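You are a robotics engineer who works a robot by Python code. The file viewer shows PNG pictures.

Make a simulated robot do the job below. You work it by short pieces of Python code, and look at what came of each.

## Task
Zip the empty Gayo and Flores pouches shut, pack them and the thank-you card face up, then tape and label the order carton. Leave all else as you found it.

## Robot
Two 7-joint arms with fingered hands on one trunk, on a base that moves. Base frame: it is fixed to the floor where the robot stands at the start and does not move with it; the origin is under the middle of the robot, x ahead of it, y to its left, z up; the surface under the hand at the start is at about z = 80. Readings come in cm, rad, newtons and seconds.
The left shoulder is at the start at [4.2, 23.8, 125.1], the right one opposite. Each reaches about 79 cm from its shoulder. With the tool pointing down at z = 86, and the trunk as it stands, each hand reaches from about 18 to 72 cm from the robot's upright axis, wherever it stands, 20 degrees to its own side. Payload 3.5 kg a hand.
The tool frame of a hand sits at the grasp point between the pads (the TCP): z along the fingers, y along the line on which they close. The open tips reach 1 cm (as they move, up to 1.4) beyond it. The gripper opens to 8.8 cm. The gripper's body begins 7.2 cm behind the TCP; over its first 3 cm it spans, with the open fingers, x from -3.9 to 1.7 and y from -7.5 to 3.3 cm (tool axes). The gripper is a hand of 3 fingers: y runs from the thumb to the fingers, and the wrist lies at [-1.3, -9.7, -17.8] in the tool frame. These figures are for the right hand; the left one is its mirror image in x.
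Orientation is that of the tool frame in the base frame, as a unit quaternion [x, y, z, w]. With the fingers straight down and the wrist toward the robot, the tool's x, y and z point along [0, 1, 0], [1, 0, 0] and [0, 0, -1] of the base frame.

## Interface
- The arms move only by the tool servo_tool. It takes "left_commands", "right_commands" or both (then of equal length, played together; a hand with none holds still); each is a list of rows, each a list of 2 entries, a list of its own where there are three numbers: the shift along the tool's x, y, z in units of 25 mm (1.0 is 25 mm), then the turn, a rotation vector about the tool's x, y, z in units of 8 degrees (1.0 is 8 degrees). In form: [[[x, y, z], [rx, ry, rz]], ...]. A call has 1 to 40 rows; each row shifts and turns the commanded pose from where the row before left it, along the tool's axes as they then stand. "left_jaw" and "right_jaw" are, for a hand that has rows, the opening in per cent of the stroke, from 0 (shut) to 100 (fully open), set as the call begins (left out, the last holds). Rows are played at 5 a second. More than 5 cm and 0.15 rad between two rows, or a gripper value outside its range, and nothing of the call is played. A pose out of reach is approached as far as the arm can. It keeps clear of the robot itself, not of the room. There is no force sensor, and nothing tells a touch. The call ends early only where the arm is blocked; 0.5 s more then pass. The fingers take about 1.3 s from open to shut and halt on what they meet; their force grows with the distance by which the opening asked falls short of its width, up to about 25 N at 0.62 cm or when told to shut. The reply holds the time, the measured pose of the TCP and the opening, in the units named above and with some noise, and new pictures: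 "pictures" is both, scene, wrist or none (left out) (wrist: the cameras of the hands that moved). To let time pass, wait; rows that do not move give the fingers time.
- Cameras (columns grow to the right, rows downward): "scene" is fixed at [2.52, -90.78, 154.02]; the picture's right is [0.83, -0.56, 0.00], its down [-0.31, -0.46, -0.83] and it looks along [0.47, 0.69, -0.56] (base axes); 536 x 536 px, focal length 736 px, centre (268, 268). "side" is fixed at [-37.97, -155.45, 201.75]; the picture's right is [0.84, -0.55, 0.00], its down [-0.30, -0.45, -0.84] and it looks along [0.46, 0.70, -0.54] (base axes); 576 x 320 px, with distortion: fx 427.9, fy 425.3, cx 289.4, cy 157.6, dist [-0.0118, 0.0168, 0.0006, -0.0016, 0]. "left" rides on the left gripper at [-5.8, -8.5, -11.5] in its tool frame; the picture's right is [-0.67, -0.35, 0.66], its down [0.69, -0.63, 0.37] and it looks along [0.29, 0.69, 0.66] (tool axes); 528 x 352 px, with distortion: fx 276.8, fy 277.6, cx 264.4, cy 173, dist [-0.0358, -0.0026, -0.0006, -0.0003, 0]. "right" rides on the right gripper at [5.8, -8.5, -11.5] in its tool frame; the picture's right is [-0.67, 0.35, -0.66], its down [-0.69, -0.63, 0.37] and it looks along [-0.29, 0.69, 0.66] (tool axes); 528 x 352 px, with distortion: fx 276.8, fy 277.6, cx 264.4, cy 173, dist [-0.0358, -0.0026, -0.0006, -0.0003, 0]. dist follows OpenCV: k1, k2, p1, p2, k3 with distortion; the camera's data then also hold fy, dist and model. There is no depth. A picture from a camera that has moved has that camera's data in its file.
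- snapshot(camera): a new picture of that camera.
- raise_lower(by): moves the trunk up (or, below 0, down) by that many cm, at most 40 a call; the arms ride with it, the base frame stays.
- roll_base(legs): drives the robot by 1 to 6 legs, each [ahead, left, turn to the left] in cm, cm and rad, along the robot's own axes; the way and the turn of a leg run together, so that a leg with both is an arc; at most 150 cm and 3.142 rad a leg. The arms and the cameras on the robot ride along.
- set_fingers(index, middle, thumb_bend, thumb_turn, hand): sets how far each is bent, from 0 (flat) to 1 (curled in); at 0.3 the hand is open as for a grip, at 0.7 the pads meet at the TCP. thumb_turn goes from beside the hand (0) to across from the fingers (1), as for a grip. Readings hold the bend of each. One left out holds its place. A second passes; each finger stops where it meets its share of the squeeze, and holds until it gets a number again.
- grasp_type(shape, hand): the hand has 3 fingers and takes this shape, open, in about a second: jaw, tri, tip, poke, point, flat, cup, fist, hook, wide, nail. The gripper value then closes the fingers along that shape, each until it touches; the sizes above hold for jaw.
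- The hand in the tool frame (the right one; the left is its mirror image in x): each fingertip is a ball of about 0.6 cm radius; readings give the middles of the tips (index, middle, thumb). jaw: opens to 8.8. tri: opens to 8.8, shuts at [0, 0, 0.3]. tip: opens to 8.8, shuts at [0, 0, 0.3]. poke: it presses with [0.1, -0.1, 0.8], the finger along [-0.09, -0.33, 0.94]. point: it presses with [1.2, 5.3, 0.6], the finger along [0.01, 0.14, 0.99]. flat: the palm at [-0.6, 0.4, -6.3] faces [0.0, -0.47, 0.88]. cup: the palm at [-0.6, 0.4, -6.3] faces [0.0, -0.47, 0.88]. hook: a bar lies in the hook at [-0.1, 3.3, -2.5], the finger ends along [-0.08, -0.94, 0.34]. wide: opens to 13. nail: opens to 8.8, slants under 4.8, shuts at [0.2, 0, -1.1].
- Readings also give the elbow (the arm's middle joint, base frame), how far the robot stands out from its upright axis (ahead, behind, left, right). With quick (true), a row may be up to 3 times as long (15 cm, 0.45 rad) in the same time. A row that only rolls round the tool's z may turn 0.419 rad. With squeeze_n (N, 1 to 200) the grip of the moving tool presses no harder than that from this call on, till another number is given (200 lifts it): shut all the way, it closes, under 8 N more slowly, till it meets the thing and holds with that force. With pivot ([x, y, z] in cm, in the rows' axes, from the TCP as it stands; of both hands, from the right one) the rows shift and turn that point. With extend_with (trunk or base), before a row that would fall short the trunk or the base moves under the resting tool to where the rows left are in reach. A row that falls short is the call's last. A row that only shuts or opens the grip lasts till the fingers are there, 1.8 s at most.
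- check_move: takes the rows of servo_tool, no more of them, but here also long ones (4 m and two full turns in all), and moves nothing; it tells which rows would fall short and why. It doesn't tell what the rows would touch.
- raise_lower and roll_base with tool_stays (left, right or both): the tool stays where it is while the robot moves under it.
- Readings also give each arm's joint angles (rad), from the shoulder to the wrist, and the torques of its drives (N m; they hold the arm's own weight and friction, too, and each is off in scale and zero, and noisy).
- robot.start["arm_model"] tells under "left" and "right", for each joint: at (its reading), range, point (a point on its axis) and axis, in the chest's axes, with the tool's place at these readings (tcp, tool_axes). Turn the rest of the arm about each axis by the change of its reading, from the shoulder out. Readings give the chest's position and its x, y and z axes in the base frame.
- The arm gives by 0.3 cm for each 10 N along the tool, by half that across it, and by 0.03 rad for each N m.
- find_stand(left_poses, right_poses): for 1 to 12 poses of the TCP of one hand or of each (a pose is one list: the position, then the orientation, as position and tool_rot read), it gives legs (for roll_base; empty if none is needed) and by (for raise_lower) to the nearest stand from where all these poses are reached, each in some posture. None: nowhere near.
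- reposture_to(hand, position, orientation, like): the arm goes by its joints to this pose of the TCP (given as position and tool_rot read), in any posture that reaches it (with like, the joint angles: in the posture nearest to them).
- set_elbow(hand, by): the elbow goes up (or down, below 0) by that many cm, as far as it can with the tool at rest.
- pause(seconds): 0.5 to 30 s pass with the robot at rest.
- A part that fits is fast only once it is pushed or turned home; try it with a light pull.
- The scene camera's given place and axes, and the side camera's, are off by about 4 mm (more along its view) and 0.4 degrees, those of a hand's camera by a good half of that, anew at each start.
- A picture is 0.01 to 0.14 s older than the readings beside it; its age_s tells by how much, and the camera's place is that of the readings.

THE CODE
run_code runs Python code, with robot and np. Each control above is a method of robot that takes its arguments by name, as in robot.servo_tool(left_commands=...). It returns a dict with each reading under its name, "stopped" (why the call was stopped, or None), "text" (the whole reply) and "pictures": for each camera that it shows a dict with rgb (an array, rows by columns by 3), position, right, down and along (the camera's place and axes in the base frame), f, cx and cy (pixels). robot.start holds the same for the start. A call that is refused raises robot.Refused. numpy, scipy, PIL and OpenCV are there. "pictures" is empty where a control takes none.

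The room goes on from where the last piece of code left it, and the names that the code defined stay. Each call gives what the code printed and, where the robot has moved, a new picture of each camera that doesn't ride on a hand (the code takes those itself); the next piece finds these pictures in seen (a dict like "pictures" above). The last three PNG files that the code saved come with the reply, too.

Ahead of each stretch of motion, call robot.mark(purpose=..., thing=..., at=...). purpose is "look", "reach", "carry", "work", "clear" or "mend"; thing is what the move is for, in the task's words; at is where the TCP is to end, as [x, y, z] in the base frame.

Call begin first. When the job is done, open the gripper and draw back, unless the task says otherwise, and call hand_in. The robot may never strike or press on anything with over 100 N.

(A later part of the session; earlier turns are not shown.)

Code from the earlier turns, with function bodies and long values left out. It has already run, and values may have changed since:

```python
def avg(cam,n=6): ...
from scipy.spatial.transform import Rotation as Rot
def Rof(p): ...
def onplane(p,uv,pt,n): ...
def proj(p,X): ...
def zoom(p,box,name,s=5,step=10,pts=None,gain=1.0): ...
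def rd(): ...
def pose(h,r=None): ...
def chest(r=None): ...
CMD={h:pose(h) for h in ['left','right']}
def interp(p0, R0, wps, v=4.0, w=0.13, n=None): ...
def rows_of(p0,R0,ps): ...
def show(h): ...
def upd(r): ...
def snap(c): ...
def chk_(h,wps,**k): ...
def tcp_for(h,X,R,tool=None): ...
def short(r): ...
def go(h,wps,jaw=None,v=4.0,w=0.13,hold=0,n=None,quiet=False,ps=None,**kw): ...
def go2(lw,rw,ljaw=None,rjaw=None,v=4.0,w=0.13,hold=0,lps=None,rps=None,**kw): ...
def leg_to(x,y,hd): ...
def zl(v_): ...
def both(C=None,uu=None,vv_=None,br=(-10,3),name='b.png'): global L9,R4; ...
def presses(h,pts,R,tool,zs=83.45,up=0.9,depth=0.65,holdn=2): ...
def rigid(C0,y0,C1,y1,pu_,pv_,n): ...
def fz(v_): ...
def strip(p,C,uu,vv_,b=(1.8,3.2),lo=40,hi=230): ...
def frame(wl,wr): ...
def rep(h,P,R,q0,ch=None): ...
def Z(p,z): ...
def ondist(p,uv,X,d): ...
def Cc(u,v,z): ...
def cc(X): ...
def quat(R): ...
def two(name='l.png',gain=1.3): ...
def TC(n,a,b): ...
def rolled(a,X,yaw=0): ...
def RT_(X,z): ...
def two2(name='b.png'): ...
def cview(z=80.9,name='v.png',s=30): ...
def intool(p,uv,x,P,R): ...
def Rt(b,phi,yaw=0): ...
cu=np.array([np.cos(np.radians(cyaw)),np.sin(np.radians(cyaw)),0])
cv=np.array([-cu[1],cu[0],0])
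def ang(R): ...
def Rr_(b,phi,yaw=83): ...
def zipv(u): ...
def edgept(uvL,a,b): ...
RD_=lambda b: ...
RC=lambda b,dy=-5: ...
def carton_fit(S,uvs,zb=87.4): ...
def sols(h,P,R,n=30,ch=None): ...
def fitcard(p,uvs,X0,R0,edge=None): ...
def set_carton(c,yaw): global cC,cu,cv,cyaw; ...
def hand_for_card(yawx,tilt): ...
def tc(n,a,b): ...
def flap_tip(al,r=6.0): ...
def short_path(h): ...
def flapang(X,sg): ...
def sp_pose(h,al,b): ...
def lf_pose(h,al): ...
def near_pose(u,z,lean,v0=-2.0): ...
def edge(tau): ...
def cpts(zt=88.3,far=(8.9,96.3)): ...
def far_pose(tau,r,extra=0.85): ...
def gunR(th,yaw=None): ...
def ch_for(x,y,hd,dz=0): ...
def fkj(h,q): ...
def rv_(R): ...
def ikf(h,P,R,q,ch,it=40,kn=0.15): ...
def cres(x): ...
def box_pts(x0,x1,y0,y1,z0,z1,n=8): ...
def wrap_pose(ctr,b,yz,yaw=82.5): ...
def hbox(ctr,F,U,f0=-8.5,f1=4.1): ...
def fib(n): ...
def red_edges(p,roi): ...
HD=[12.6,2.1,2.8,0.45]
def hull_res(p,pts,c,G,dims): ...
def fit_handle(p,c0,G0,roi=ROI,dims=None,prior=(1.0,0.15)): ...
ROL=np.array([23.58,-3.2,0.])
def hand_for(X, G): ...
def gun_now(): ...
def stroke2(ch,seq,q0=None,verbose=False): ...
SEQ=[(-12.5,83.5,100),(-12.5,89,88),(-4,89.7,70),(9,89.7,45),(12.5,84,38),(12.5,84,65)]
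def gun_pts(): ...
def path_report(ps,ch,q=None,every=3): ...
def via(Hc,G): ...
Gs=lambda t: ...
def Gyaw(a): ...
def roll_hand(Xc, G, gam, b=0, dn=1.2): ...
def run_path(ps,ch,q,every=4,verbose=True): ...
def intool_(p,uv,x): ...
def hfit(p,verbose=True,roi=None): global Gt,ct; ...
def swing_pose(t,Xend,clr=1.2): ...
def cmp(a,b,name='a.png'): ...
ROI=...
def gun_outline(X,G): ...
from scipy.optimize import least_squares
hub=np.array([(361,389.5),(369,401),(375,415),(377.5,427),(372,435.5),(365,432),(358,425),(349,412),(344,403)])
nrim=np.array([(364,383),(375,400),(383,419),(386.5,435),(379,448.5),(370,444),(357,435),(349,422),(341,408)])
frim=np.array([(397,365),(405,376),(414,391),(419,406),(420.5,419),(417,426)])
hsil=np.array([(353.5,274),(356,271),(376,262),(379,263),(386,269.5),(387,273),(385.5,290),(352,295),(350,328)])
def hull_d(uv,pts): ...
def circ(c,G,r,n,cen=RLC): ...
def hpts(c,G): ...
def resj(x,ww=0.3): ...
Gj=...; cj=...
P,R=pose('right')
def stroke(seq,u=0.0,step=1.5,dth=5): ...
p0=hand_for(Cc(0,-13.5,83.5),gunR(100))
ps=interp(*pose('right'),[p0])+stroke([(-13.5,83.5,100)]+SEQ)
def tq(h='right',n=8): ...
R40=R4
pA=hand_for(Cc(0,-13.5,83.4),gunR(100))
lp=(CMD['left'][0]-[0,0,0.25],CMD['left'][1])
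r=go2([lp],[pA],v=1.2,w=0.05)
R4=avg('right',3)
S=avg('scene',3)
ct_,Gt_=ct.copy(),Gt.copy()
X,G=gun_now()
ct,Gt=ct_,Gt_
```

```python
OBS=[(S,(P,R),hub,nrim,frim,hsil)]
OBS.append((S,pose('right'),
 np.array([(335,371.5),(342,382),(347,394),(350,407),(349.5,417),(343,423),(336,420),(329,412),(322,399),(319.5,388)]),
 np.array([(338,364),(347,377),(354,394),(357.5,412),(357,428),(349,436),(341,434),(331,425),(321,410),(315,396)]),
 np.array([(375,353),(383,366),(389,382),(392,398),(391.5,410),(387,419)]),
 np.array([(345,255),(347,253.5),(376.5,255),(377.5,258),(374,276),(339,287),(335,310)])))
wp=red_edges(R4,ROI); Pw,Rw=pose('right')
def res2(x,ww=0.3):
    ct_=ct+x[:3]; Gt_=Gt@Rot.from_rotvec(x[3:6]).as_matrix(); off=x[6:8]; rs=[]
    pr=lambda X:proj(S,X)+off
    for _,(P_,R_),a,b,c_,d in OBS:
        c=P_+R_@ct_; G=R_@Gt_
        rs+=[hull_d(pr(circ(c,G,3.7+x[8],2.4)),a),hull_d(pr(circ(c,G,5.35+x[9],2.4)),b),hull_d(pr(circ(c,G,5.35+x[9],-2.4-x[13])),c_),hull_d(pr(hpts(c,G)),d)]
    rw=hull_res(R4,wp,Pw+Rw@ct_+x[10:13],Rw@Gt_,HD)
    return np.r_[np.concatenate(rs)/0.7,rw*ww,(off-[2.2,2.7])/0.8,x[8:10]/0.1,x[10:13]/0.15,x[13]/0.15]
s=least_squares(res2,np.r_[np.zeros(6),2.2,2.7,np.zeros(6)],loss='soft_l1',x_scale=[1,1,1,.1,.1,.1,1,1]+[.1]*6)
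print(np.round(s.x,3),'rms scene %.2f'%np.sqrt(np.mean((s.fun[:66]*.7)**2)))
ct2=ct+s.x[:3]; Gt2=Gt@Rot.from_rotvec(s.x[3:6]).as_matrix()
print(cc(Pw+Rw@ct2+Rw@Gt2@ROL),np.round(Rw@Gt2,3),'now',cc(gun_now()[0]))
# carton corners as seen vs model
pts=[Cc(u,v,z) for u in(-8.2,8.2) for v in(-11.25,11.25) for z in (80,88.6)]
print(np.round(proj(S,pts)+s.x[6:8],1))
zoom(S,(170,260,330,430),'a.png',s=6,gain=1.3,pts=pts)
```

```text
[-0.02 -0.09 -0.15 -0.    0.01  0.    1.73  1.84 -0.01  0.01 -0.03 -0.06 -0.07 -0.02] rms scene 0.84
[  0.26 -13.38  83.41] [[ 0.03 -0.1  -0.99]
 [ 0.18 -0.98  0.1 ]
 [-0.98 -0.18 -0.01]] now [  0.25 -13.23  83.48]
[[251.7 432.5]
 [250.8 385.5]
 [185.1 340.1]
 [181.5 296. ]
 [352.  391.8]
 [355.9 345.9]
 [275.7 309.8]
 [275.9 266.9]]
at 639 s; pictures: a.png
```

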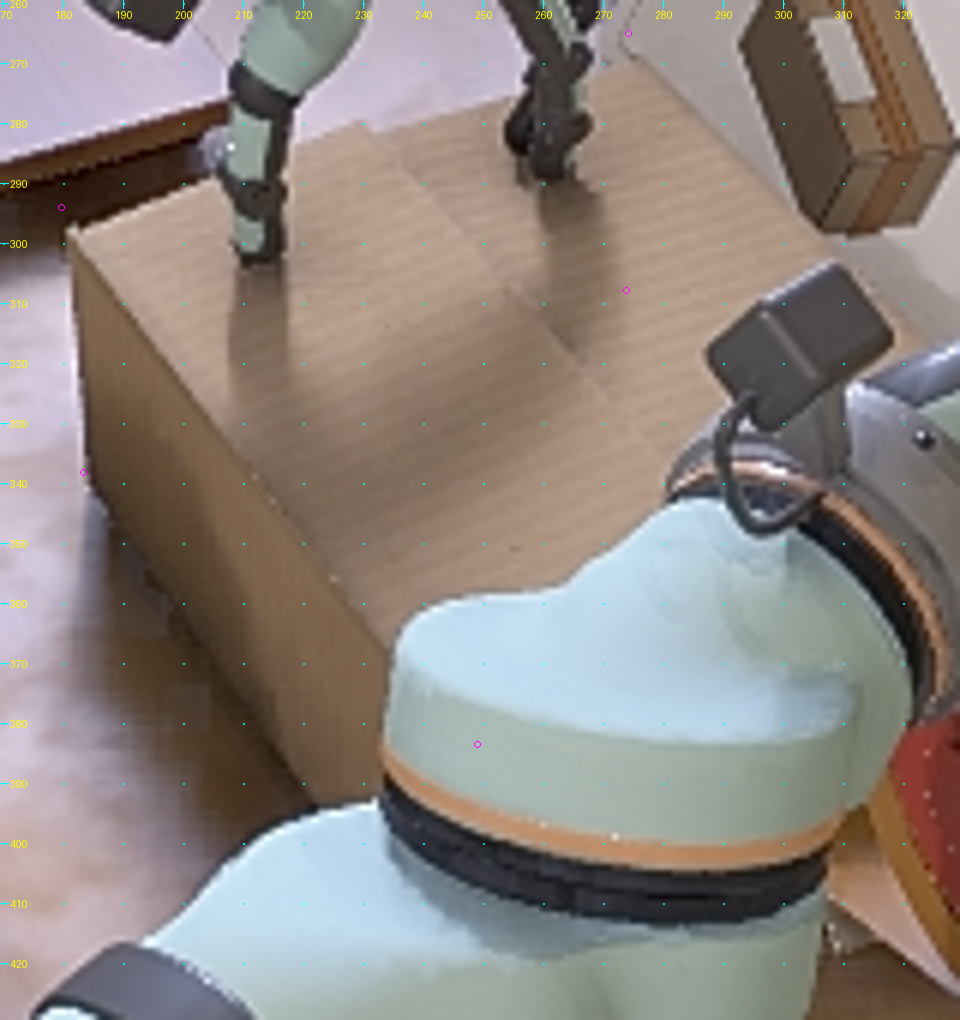

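```python
ct,Gt=ct2,Gt2
def gshow():
    X,G=gun_now(); Pc,Rc=CMD['right']; Xc=Pc+Rc@(ct+Gt@ROL)
    th=np.degrees(np.arctan2(-G[2,0],-G[:,0]@cv))
    print('roller',np.round(cc(X),2),'cmd',np.round(cc(Xc),2),'theta %.1f'%th,'N(u,v,z)',np.round([G[:,2]@cu,G[:,2]@cv,G[2,2]],3))
def hshift(pa,pb):
    # change of the gun pose in the hand between two wrist pictures, as roller shift in gun axes
    out=[]
    for p in (pa,pb):
        Pc=np.array(p['position']); Rc=Rof(p); 
        q=dict(p); 
        for k in('position','right','down','along'): q[k]=R4ref[k]
        c,G,rms,_=fit_handle(q,Pref+Rref@ct,Rref@Gt,roi=ROI,prior=(0.5,0.05)); out.append((c,G,rms))
    (c0,G0,_),(c1,G1,rms)=out
    print('roller shift F,U,N',np.round(G0.T@(c1+G1@ROL-c0-G0@ROL),2),'rot deg',np.round(np.degrees(Rot.from_matrix(G0.T@G1).as_rotvec()),1),'rms %.2f'%rms)
    return G0.T@(c1-c0),G0.T@G1
R4ref=R4; Pref,Rref=pose('right')
pB=hand_for(Cc(0,-11.9,83.3),gunR(100))
robot.mark(purpose='work',thing='tape on the order carton',at=list(map(float,pB[0])))
r=go('right',[pB],v=0.4,hold=1); gshow(); show('left')
R4=avg('right',3); S=avg('scene',3); cmp(R4ref,R4,'a.png'); hshift(R4ref,R4)
zoom(S,(170,250,450,470),'b.png',s=4,gain=1.4)
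```

```text
right t 639.9 pos [ 51.31 -35.81 106.97] err [ 0.03 -0.13 -0.02] rot err deg [-0.27  0.13 -0.06] w 4.99 bend [0.93, 0.96, 0.76, 0.12] tips [[0.31, -1.19, -3.81], [-0.84, -0.95, -4.16], [3.66, 4.31, -3.63]] 
  q [0.183, 0.984, -0.166, 1.878, -0.801, 0.099, -2.407] tq [7.87, 5.78, 8.31, 5.33, 0.33, 0.05, 0.25] elbow [5.12, -49.44, 101.43] stopped None
roller [  0.   -12.14  83.27] cmd [  0.  -11.9  83.3] theta 99.7 N(u,v,z) [-1.  0.  0.]
left t 639.9 pos [ 49.72 -13.04  89.57] err [0.07 0.24 0.55] rot err deg [-0.08  0.08  0.3 ] w 6.41 bend [0.41, 0.4, 0.41, 0.99] tips [[-0.43, 3.76, 0.33], [0.91, 3.86, 0.24], [0.14, -4.11, 0.27]] 
  q [0.965, 0.066, -0.84, 1.531, 0.831, -2.087, 1.847] tq [8.11, -0.2, 1.92, 2.2, 0.32, 0.33, 0.09] elbow [32.82, 15.44, 99.76] stopped None
roller shift F,U,N [0.09 0.86 0.12] rot deg [ 0.3 -0.5  2.2] rms 0.57
at 640 s; pictures: scene, side, a.png, b.png
```

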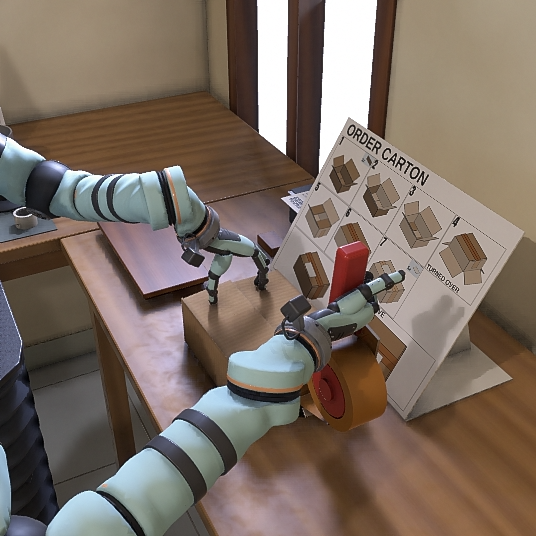

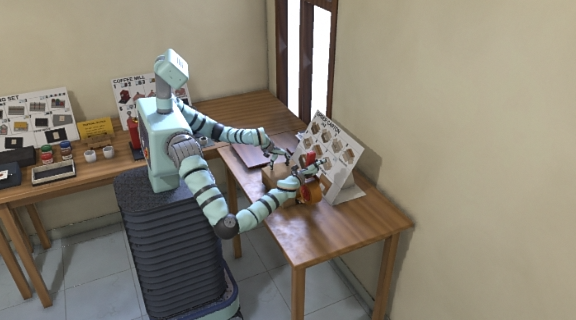

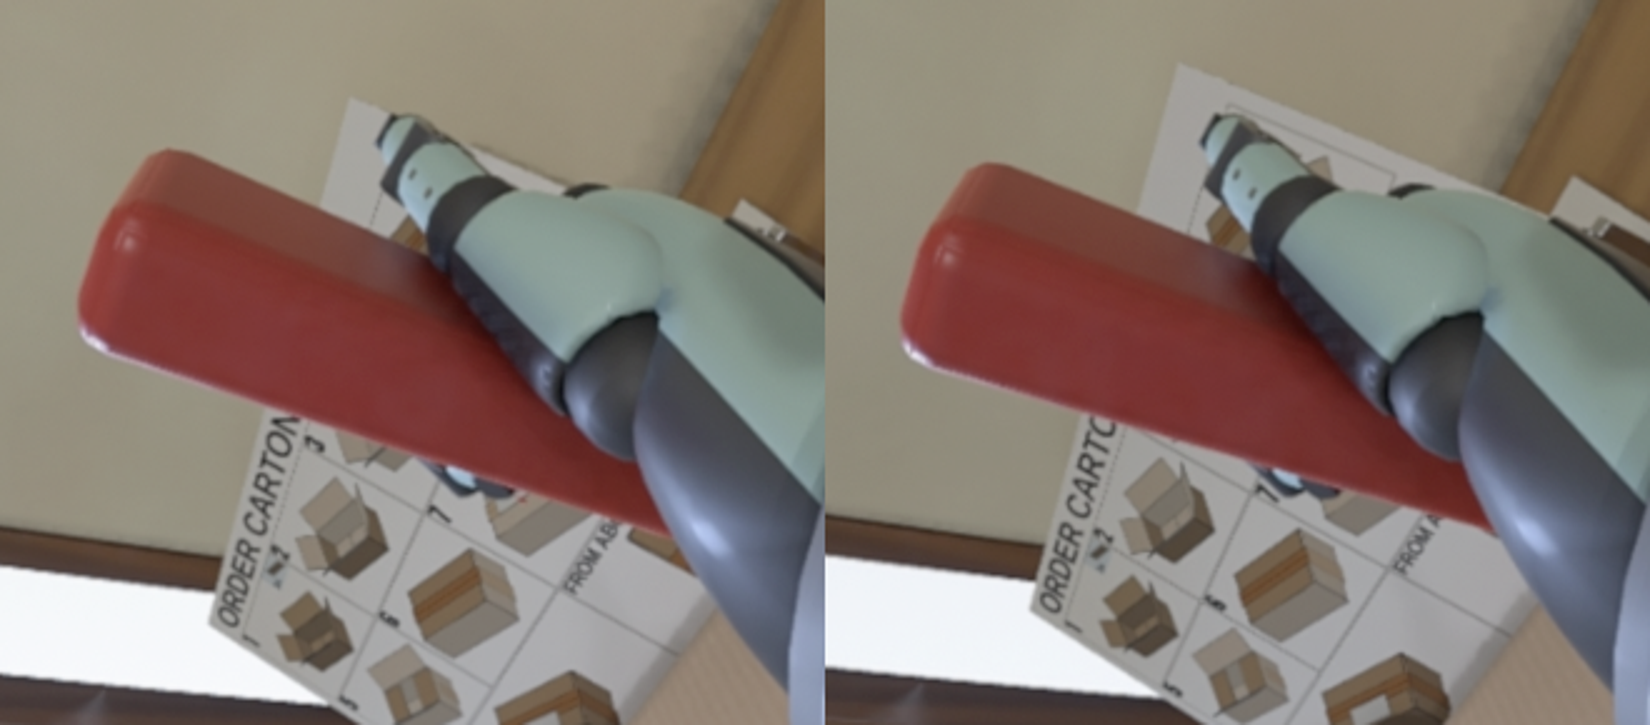

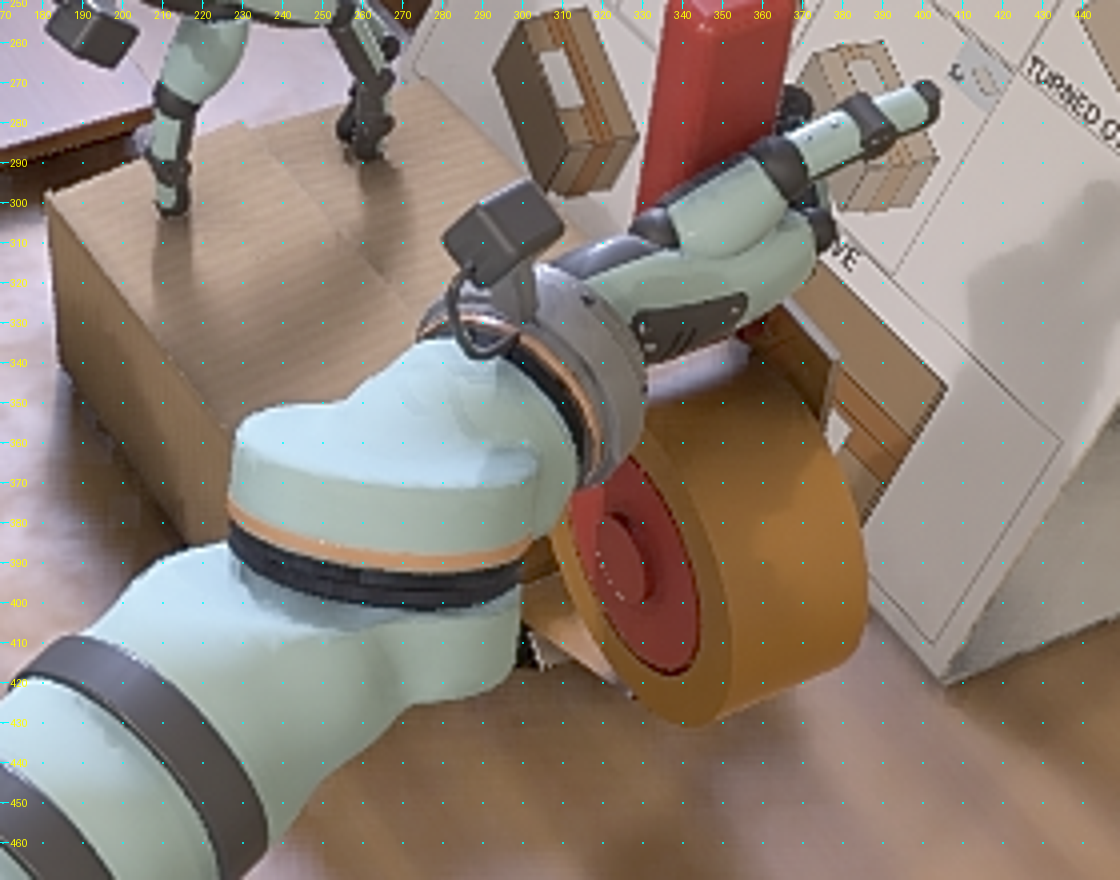

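```python
def JT(X=None):
    q=np.array(rd()['right_joint angles']); cp,cR=chest(); Pq,Rq,J,Pp=fkj('right',q)
    X=gun_now()[0] if X is None else X; Xc=cR.T@(X-cp); A=J[3:].T/20
    M=np.cross(A,Xc-Pp)/100   # torque per N (chest axes)
    return M@cR.T@np.array([cu,cv,[0,0,1]]).T
print(np.round(JT(),3))
t0=np.array(rd()['right_joint torques'])
pB=hand_for(Cc(0,-11.1,83.2),gunR(100))
r=go('right',[pB],v=0.4,hold=1); gshow()
t1=np.array(rd()['right_joint torques']); print(np.round(t1-t0,2))
R4=avg('right',3); cmp(R4ref,R4,'a.png'); hshift(R4ref,R4)
```

```text
[[ 0.36  0.13  0.44]
 [ 0.   -0.38  0.05]
 [ 0.27 -0.24  0.38]
 [-0.07  0.36  0.25]
 [-0.08  0.2   0.07]
 [-0.18  0.19 -0.01]
 [-0.1   0.19  0.06]]
right t 640.8 pos [ 51.5  -35.07 106.9 ] err [ 0.15 -0.19  0.01] rot err deg [-0.59  0.18 -0.18] w 5.0 bend [0.93, 0.96, 0.76, 0.13] tips [[0.31, -1.19, -3.81], [-0.84, -0.95, -4.16], [3.66, 4.31, -3.63]] 
  q [0.197, 0.997, -0.195, 1.892, -0.799, 0.061, -2.393] tq [7.79, 5.48, 7.96, 5.96, 0.63, 0.15, 0.44] elbow [5.42, -49.66, 101.75] stopped None
roller [  0.12 -11.52  83.19] cmd [  0.  -11.1  83.2] theta 99.4 N(u,v,z) [-1.  0.  0.]
[-0.08 -0.3  -0.35  0.63  0.3   0.1   0.19]
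roller shift F,U,N [0.16 1.45 0.05] rot deg [ 0.  -0.3  3.6] rms 0.57
at 641 s; pictures: scene, side, a.png
```

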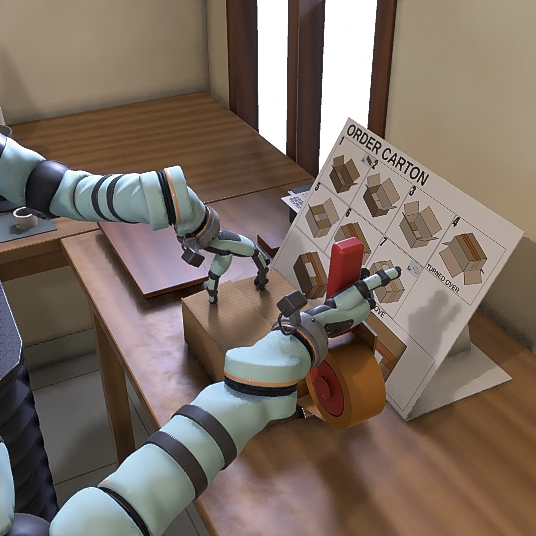

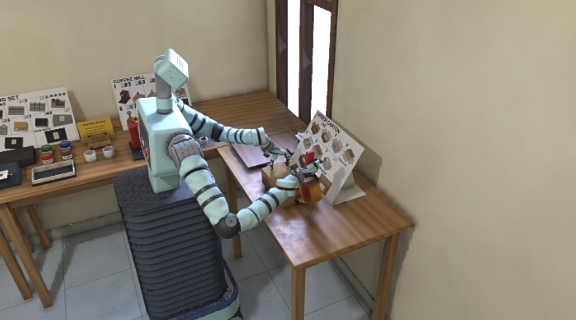

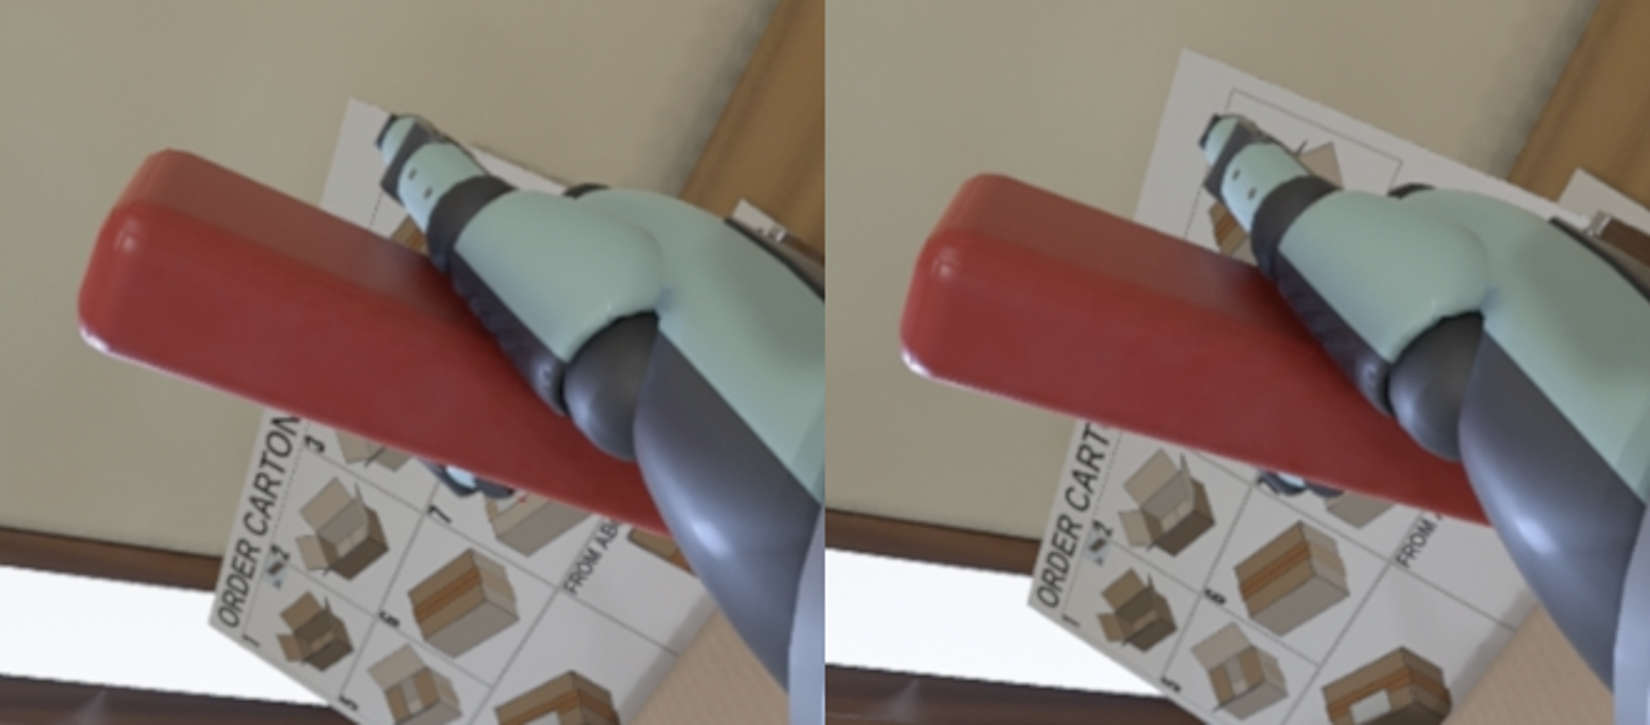

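```python
t0=t1
pB=hand_for(Cc(0,-10.9,87.4),gunR(100))
robot.mark(purpose='work',thing='tape on the order carton',at=list(map(float,pB[0])))
r=go('right',[pB],v=0.6); gshow()
t1=np.array(rd()['right_joint torques']); print(np.round(t1-t0,2))
R4=avg('right',3); S=avg('scene',3); cmp(R4ref,R4,'a.png'); hshift(R4ref,R4)
zoom(S,(220,290,400,450),'b.png',s=6,gain=1.5)
```

```text
right t 642.8 pos [ 51.42 -34.66 111.19] err [0.05 0.02 0.1 ] rot err deg [-0.75  0.12  0.  ] w 5.0 bend [0.93, 0.96, 0.76, 0.13] tips [[0.3, -1.16, -3.7], [-0.84, -0.95, -4.16], [3.66, 4.31, -3.63]] 
  q [0.26, 1.169, -0.255, 1.967, -0.7, -0.065, -2.272] tq [8.03, 5.74, 9.68, 4.96, 0.48, 0.11, 0.53] elbow [6.2, -52.31, 106.41] stopped None
roller [  0.02 -11.19  87.47] cmd [  0.  -10.9  87.4] theta 99.2 N(u,v,z) [-1. -0.  0.]
[ 0.24  0.26  1.72 -1.   -0.15 -0.04  0.09]
roller shift F,U,N [0.19 1.65 0.08] rot deg [-0.3 -0.3  4.1] rms 0.56
at 643 s; pictures: scene, side, a.png, b.png
```

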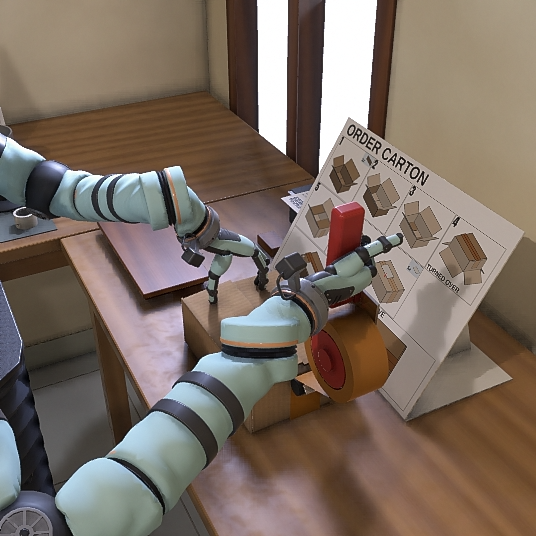

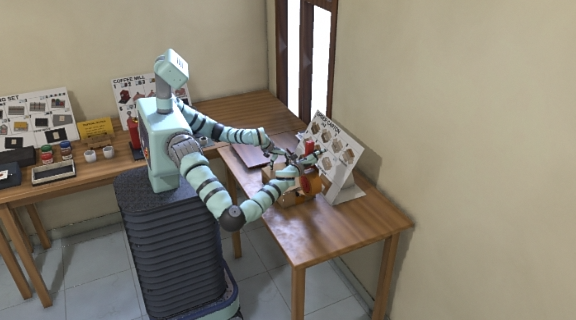

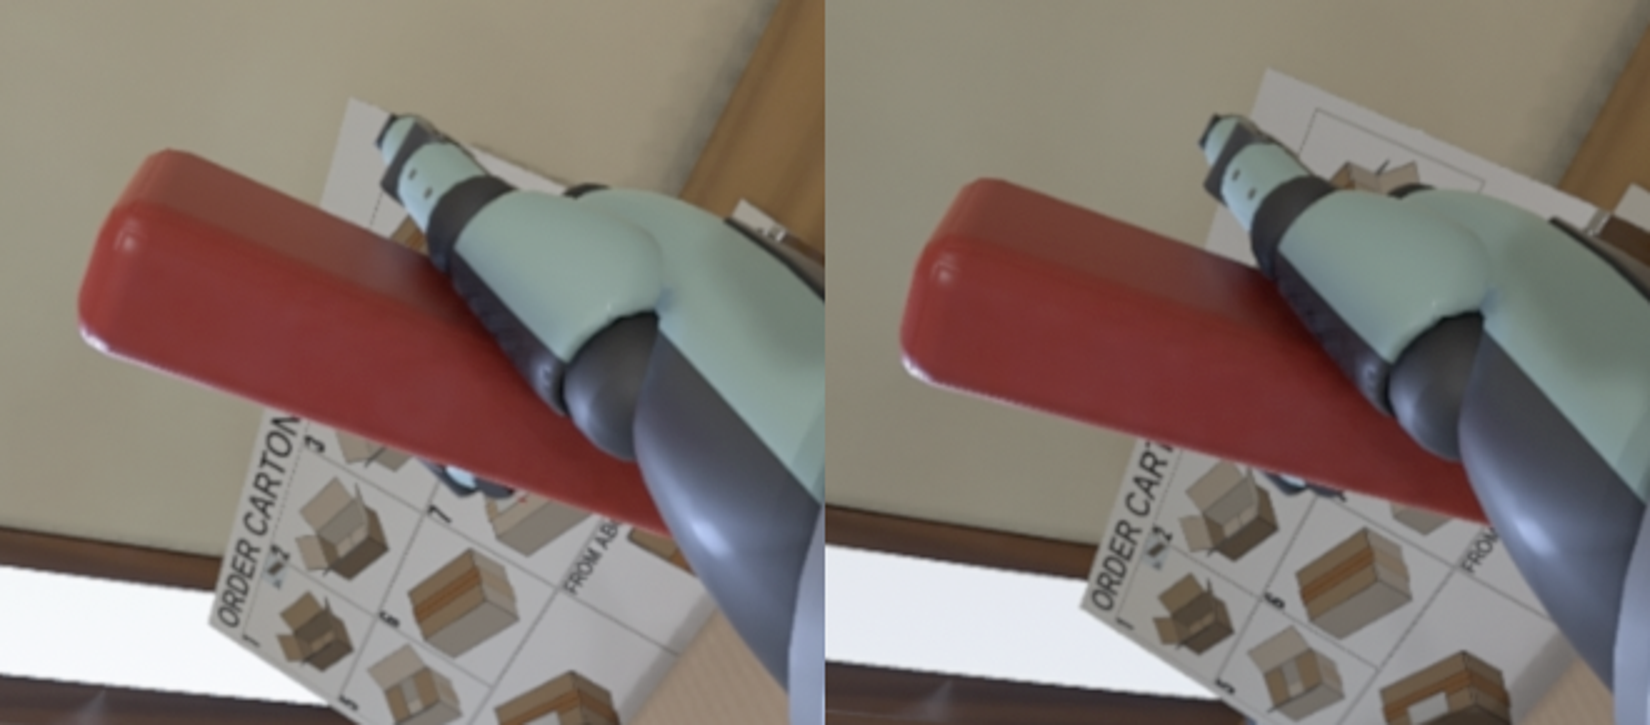

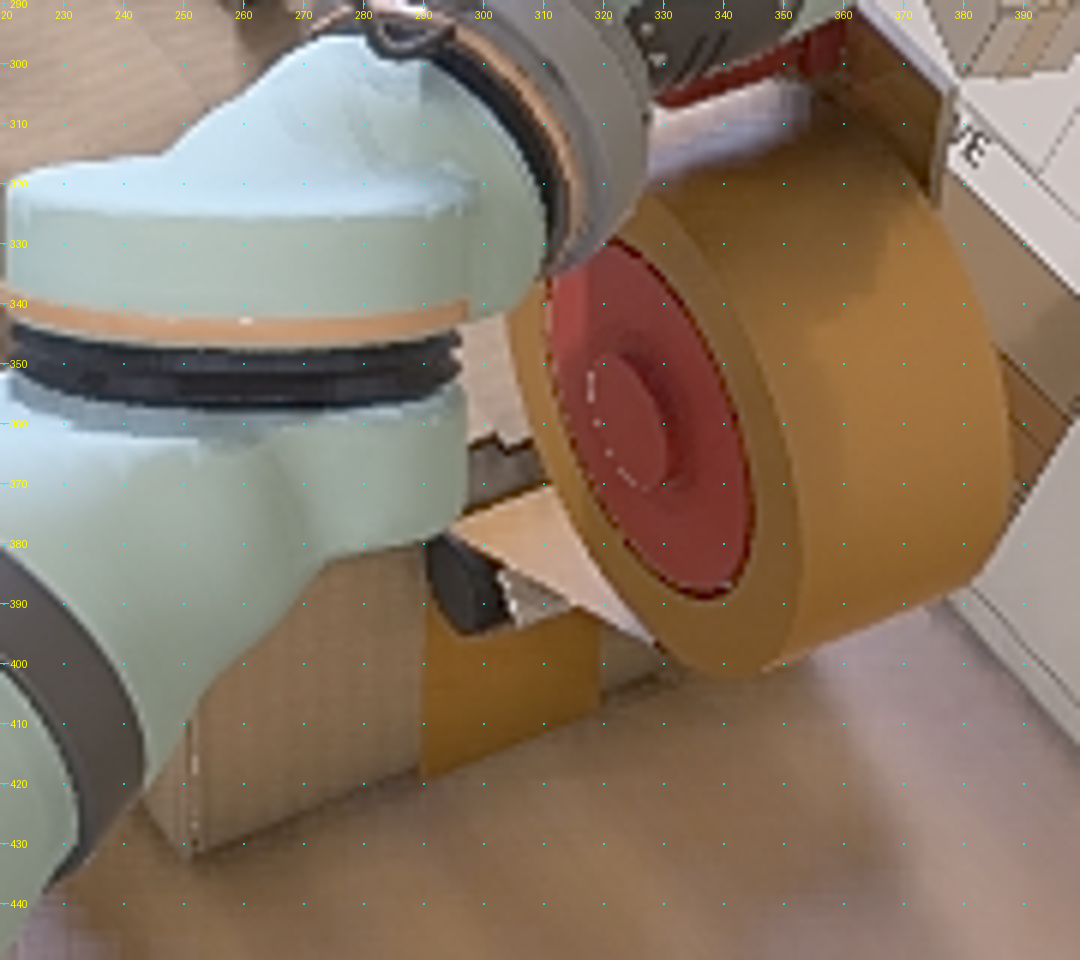

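```python
off=np.array([1.7,1.9])
for nm,px,u in (('roller end ctr',(296.5,386.5),-2.4),('roller end ctr',(296.5,386.5),-2.7),('blade near',(306,394),-2.4)):
    print(nm,np.round(cc(onplane(S,np.array(px)-off,Cc(u,0,0),cu)),2))
for nm,px in (('seam near',(302,361.5)),('seam far',(304,364.5)),('tape bl',(290,419)),('tape br',(319,407)),('corner',(251,432.5))):
    print(nm,np.round(cc(onplane(S,np.array(px)-off,Cc(0,-11.25,0),cv)),2))
dc,dG=hshift(R4ref,R4); P,R=pose('right'); G=R@Gt; c=P+R@ct+G@dc; G=G@dG; X=c+G@ROL; print(cc(X))
pts=np.vstack([circ(c,G,1.2,2.4,cen=ROL)[::15],[Cc(u,-11.25,88.5) for u in np.arange(-8,9,2)]])
Sx=dict(S); Sx['cx']=S['cx']+off[0]; Sx['cy']=S['cy']+off[1]
zoom(Sx,(270,350,340,425),'a.png',s=12,gain=1.7,pts=pts)
```

```text
roller end ctr [ -2.4  -13.1   87.32]
roller end ctr [ -2.7  -13.59  87.85]
blade near [ -2.4  -15.47  87.95]
seam near [ -0.5  -11.25  89.43]
seam far [ -0.17 -11.25  88.77]
tape bl [ -2.17 -11.25  79.61]
tape br [  2.59 -11.25  79.65]
corner [ -8.3  -11.25  80.07]
roller shift F,U,N [0.19 1.65 0.08] rot deg [-0.3 -0.3  4.1] rms 0.56
[ -0.06 -12.79  87.02]
at 643 s; pictures: a.png
```

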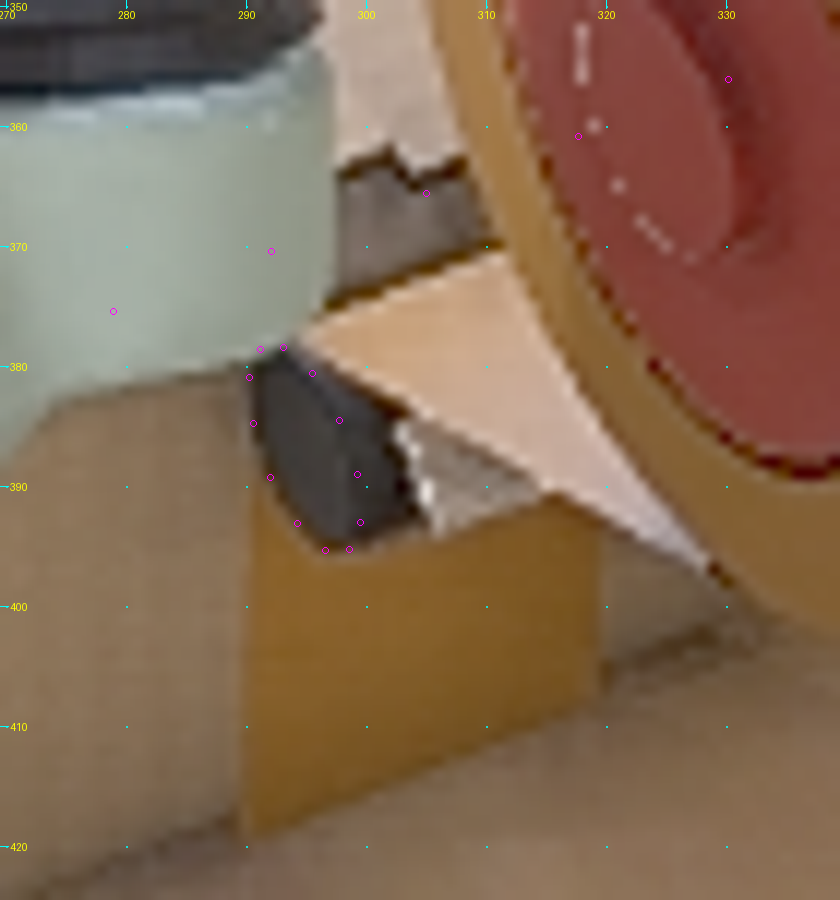

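```python
seq=[(-10.9,87.4,100),(-10.7,89.4,99),(-10.3,90.2,98),(-9.3,90.15,96),(-8.2,89.7,94),(-6.0,89.55,91)]
ps=stroke(seq,step=0.6,dth=2)
robot.mark(purpose='work',thing='tape on the order carton',at=list(map(float,ps[-1][0])))
r=go('right',None,ps=ps); gshow(); show('left')
def actual():
    dc,dG=hshift(R4ref,R4); P,R=pose('right'); G=R@Gt; c=P+R@ct+G@dc; G=G@dG; X=c+G@ROL
    print('actual roller',np.round(cc(X),2),'theta %.1f'%np.degrees(np.arctan2(-G[2,0],-G[:,0]@cv)),'N',np.round([G[:,2]@cu,G[:,2]@cv,G[2,2]],3)); return X,G
R4=avg('right',3); S=avg('scene',3); cmp(R4ref,R4,'a.png'); actual()
zoom(S,(200,270,380,440),'b.png',s=6,gain=1.5)
```

```text
right t 646.1 pos [ 52.3  -25.9  113.54] err [0.11 0.18 0.15] rot err deg [-0.03  0.13 -0.08] w 4.99 bend [0.93, 0.95, 0.76, 0.12] tips [[0.35, -1.16, -3.81], [-0.98, -0.91, -4.18], [3.74, 4.39, -3.67]] 
  q [0.703, 1.356, -0.763, 2.154, -0.321, -0.508, -2.351] tq [8.52, 5.2, 8.45, 1.98, -0.53, -0.27, -0.22] elbow [12.28, -53.16, 113.89] stopped None
roller [ 0.04 -5.83 89.7 ] cmd [ 0.   -6.   89.55] theta 91.0 N(u,v,z) [-1.  0.  0.]
left t 646.1 pos [ 49.9  -13.2   89.42] err [0.25 0.08 0.4 ] rot err deg [ 0.06 -0.41  0.14] w 6.31 bend [0.41, 0.41, 0.42, 0.99] tips [[-0.43, 3.76, 0.33], [0.86, 3.74, 0.25], [-0.02, -4.02, 0.16]] 
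  q [0.963, 0.068, -0.846, 1.532, 0.822, -2.08, 1.847] tq [9.37, 0.22, 2.55, 2.61, 0.0, 0.24, -0.01] elbow [32.67, 15.59, 99.24] stopped None
roller shift F,U,N [ 0.   -0.11  0.12] rot deg [ 0.6 -0.3 -0.3] rms 0.75
actual roller [-0.07 -5.72 89.7 ] theta 91.3 N [-1.    0.01  0.01]
at 646 s; pictures: scene, side, a.png, b.png
```

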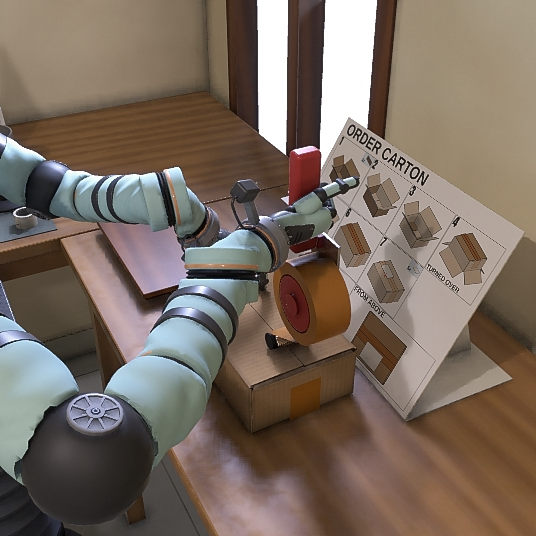

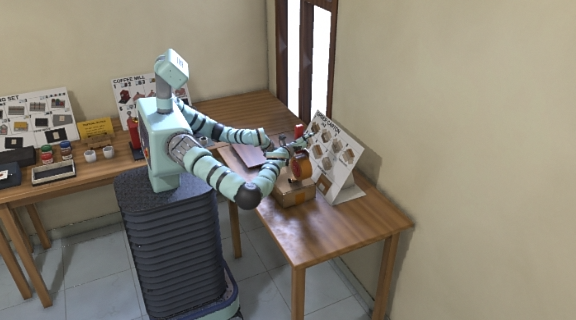

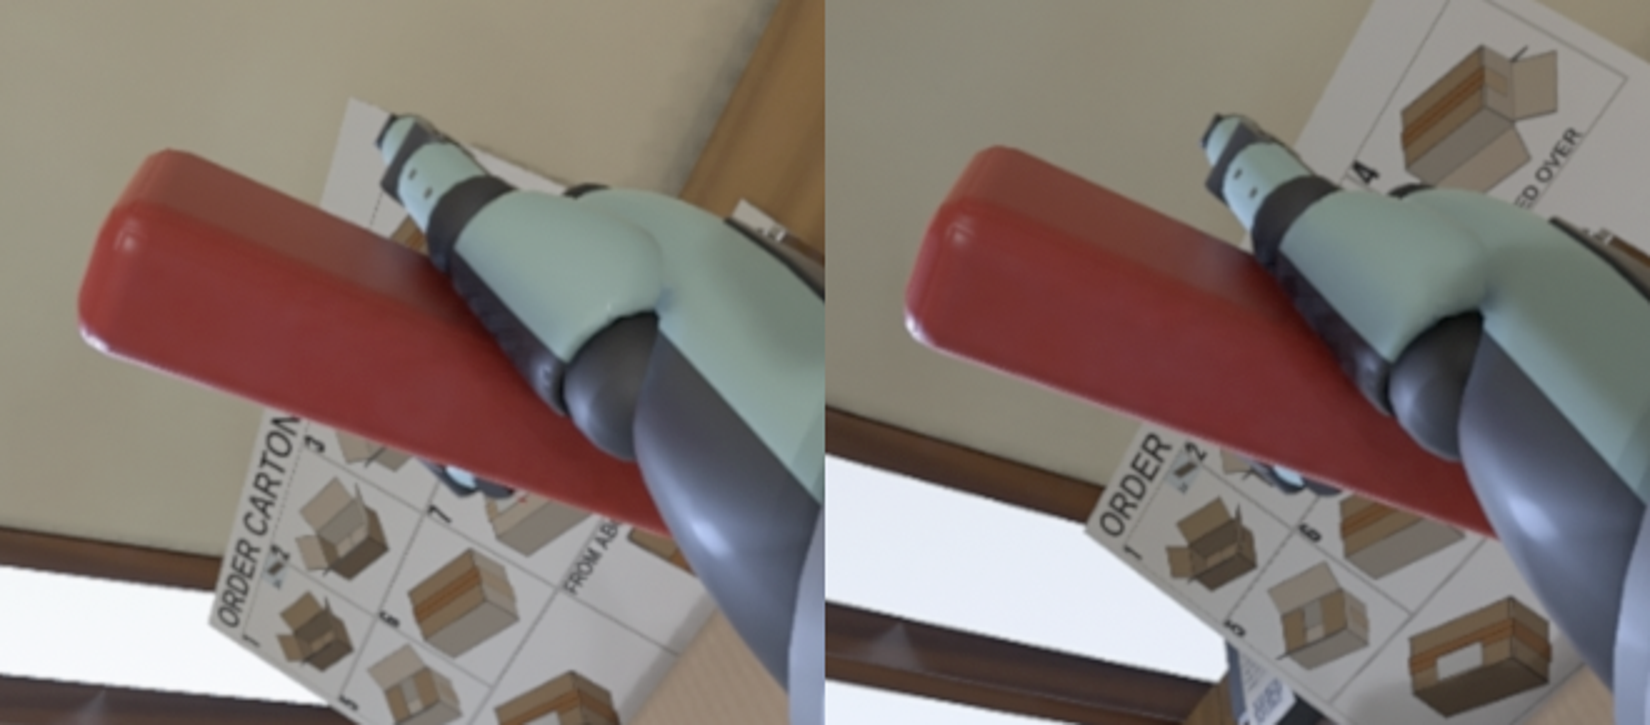

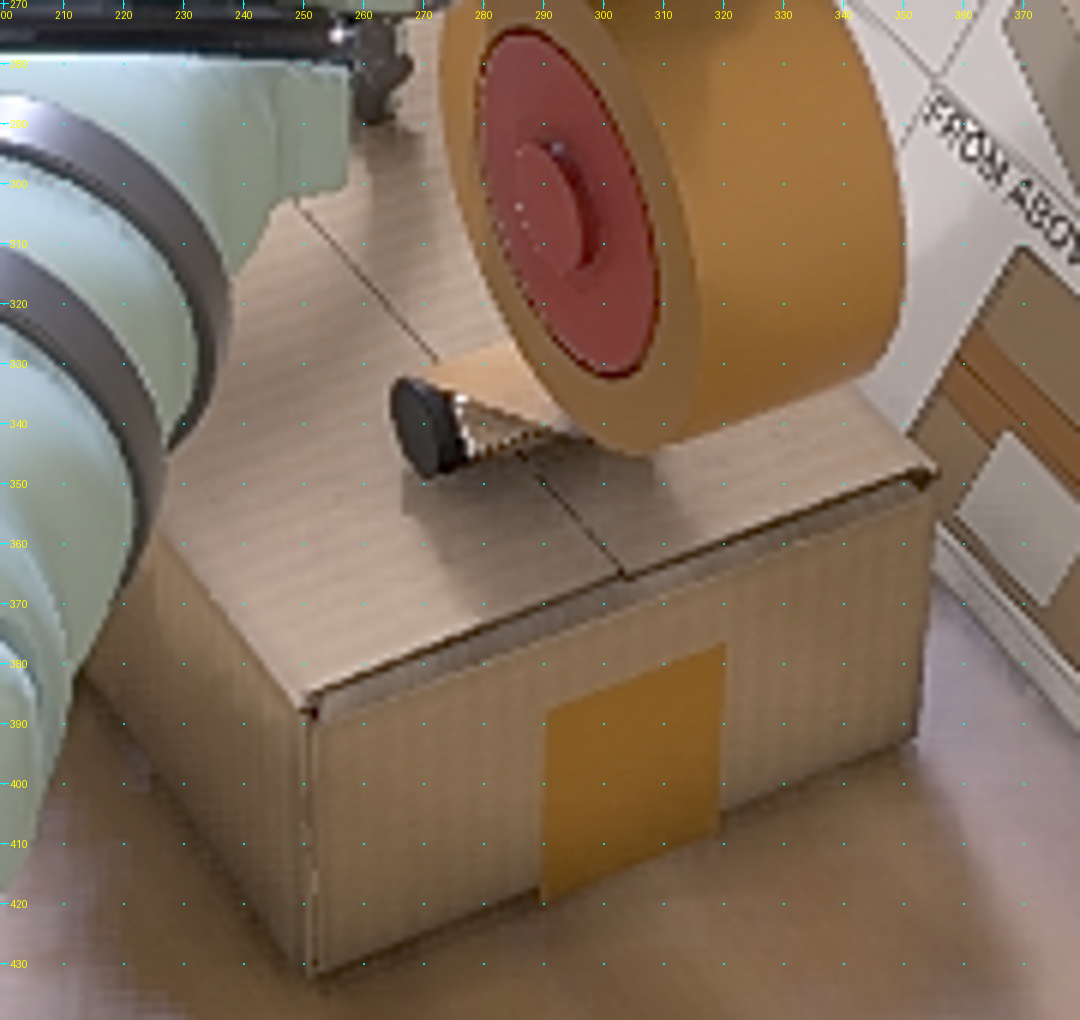

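```python
def hand_d(v,z,th,d=0.0,u=0.0):
    # hand pose for the gun at (v,z,theta) when it is deflected by d degrees in the grip (nose toward +U)
    G=gunR(th); c=Cc(u,v,z)-G@ROL; R_=G@Rot.from_euler('z',-d,degrees=True).as_matrix()@Gt.T
    return (c-R_@ct,R_)
def stroke_d(seq,step=1.0,dth=3,u=0.0):
    ps=[]
    for a,b in zip(seq[:-1],seq[1:]):
        a=np.array(a,float); b=np.array(b,float)
        n=int(np.ceil(max(np.linalg.norm(b[:2]-a[:2])/step,abs(b[2]-a[2])/dth,abs(b[3]-a[3])/1.5,1)))
        ps+=[hand_d(*(a+(b-a)*k/n),u=u) for k in range(1,n+1)]
    return ps
seq=[(-6.0,89.55,91,0),(-7,90.8,92,0),(-12.6,90.8,98,0),(-14,88.5,100,0),(-13.8,83.6,100,0)]
ps=stroke_d(seq,step=2.0,dth=5)+stroke_d([seq[-1],(-12.8,83.5,100,0),(-12.7,83.5,100,7)],step=0.5)
print(len(ps)); q=path_report(ps,chest())
print(robot.check_move(right_commands=rows_of(*CMD['right'],ps))['text'].split('\n')[0])
ps2=stroke_d([(-12.7,83.5,100,7),(-12.7,83.5,100,16)]); path_report(ps2,chest(),q)
```

```text
17
0 e 0.0 m 0.37 [ 0.68  1.39 -0.72  2.14 -0.36 -0.45 -2.29] el [ 11. -54. 115.] wr [ 34. -37. 112.] gun z 89.5 x 45..52 y -40..-26
3 e 0.0 m 0.53 [ 0.3   1.3  -0.26  1.99 -0.77 -0.09 -2.07] el [  6. -54. 110.] wr [ 33. -44. 110.] gun z 89.5 x 44..51 y -46..-32
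6 e 0.0 m 0.63 [ 0.19  1.06 -0.1   1.89 -0.96  0.13 -2.17] el [  5. -51. 103.] wr [ 33. -46. 106.] gun z 85.6 x 44..51 y -48..-33
9 e 0.0 m 0.67 [ 0.16  0.92 -0.07  1.84 -1.05  0.22 -2.25] el [  5. -49. 100.] wr [ 33. -46. 103.] gun z 82.3 x 44..51 y -47..-33
12 e 0.0 m 0.66 [ 0.17  0.9  -0.08  1.85 -1.09  0.2  -2.2 ] el [  5. -48.  99.] wr [ 33. -45. 103.] gun z 82.4 x 44..51 y -46..-31
15 e 0.0 m 0.66 [ 0.16  0.85 -0.05  1.85 -1.1   0.22 -2.17] el [  5. -47.  98.] wr [ 33. -45. 102.] gun z 83.1 x 45..52 y -45..-30
16 e 0.0 m 0.66 [ 0.16  0.83 -0.04  1.85 -1.1   0.22 -2.16] el [  5. -47.  98.] wr [ 33. -45. 102.] gun z 83.3 x 45..52 y -45..-29
every row is in reach
0 e 0.0 m 0.66 [ 0.16  0.81 -0.03  1.85 -1.1   0.23 -2.15] el [  5. -47.  97.] wr [ 33. -45. 102.] gun z 83.6 x 45..52 y -45..-29
3 e 0.0 m 0.66 [ 0.16  0.76 -0.01  1.85 -1.11  0.24 -2.13] el [  5. -46.  96.] wr [ 33. -44. 101.] gun z 84.5 x 45..52 y -44..-27
5 e 0.0 m 0.66 [ 0.16  0.73  0.01  1.85 -1.1   0.25 -2.11] el [  5. -45.  96.] wr [ 34. -44. 101.] gun z 85.1 x 45..52 y -44..-26
at 646 s; pictures: scene, side
```

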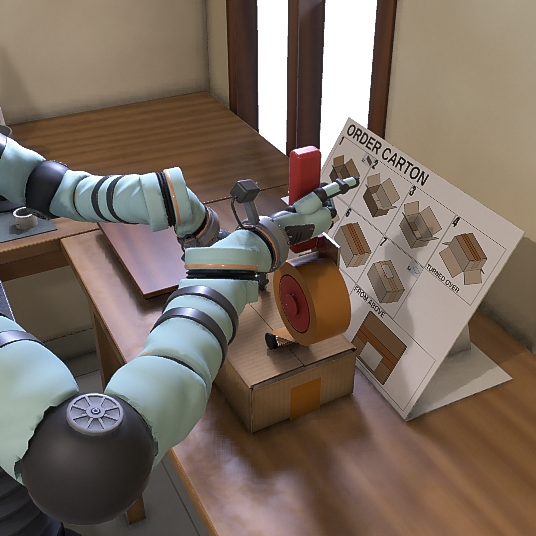

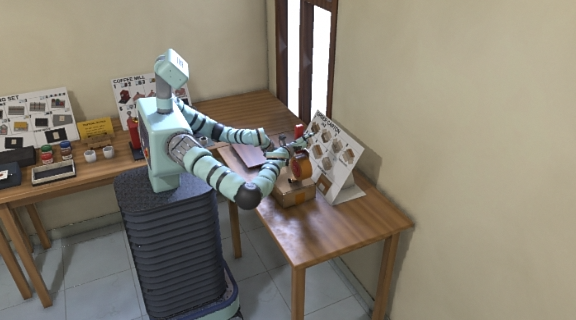

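```python
S=avg('scene',10)
zoom(S,(255,315,315,365),'a.png',s=18,gain=1.6)
names=[k for k,v in globals().items() if isinstance(v,dict) and 'rgb' in v and 'position' in v]
gx=np.array([62,-55,82.])
for k in names:
    p=globals()[k]; uv=proj(p,gx)[0]; h_,w_=p['rgb'].shape[:2]
    if 0<uv[0]<w_ and 0<uv[1]<h_ and w_==528: print(k,np.round(p['position']),np.round(uv))
print(len(names),names)
```

```text
R1 [ 32. -34. 122.] [239. 186.]
R2 [ 39. -44. 122.] [168. 175.]
R3 [ 39. -44. 110.] [207. 142.]
Lc [ 44. -22. 113.] [ 89. 195.]
R5 [ 32. -59. 107.] [218. 130.]
R4g [ 53. -54. 105.] [154. 301.]
49 ['S', 'L', 'Sd', 'L1', 'S1', 'R1', 'Sd1', 'L2', 'S2', 'L3', 'R2', 'L4', 'R3', 'S3', 'L5', 'S4', 'L6', 'L7', 'L8', 'S5', 'L9', 'Sd5', 'R4', 'Sd2', 'A', 'S6', 'L10', 'La', 'Lb', 'L11', 'S7', 'S0', 'Sd0', 'Lp', 'Ra', 'R4s', 'Sa', 'Sb', 'Lc', 'Lk', 'R5', 'R4b', 'D', 'Sst', 'R4g', 'R4a', 'R40', 'R4ref', 'Sx']
at 646 s; pictures: a.png
```

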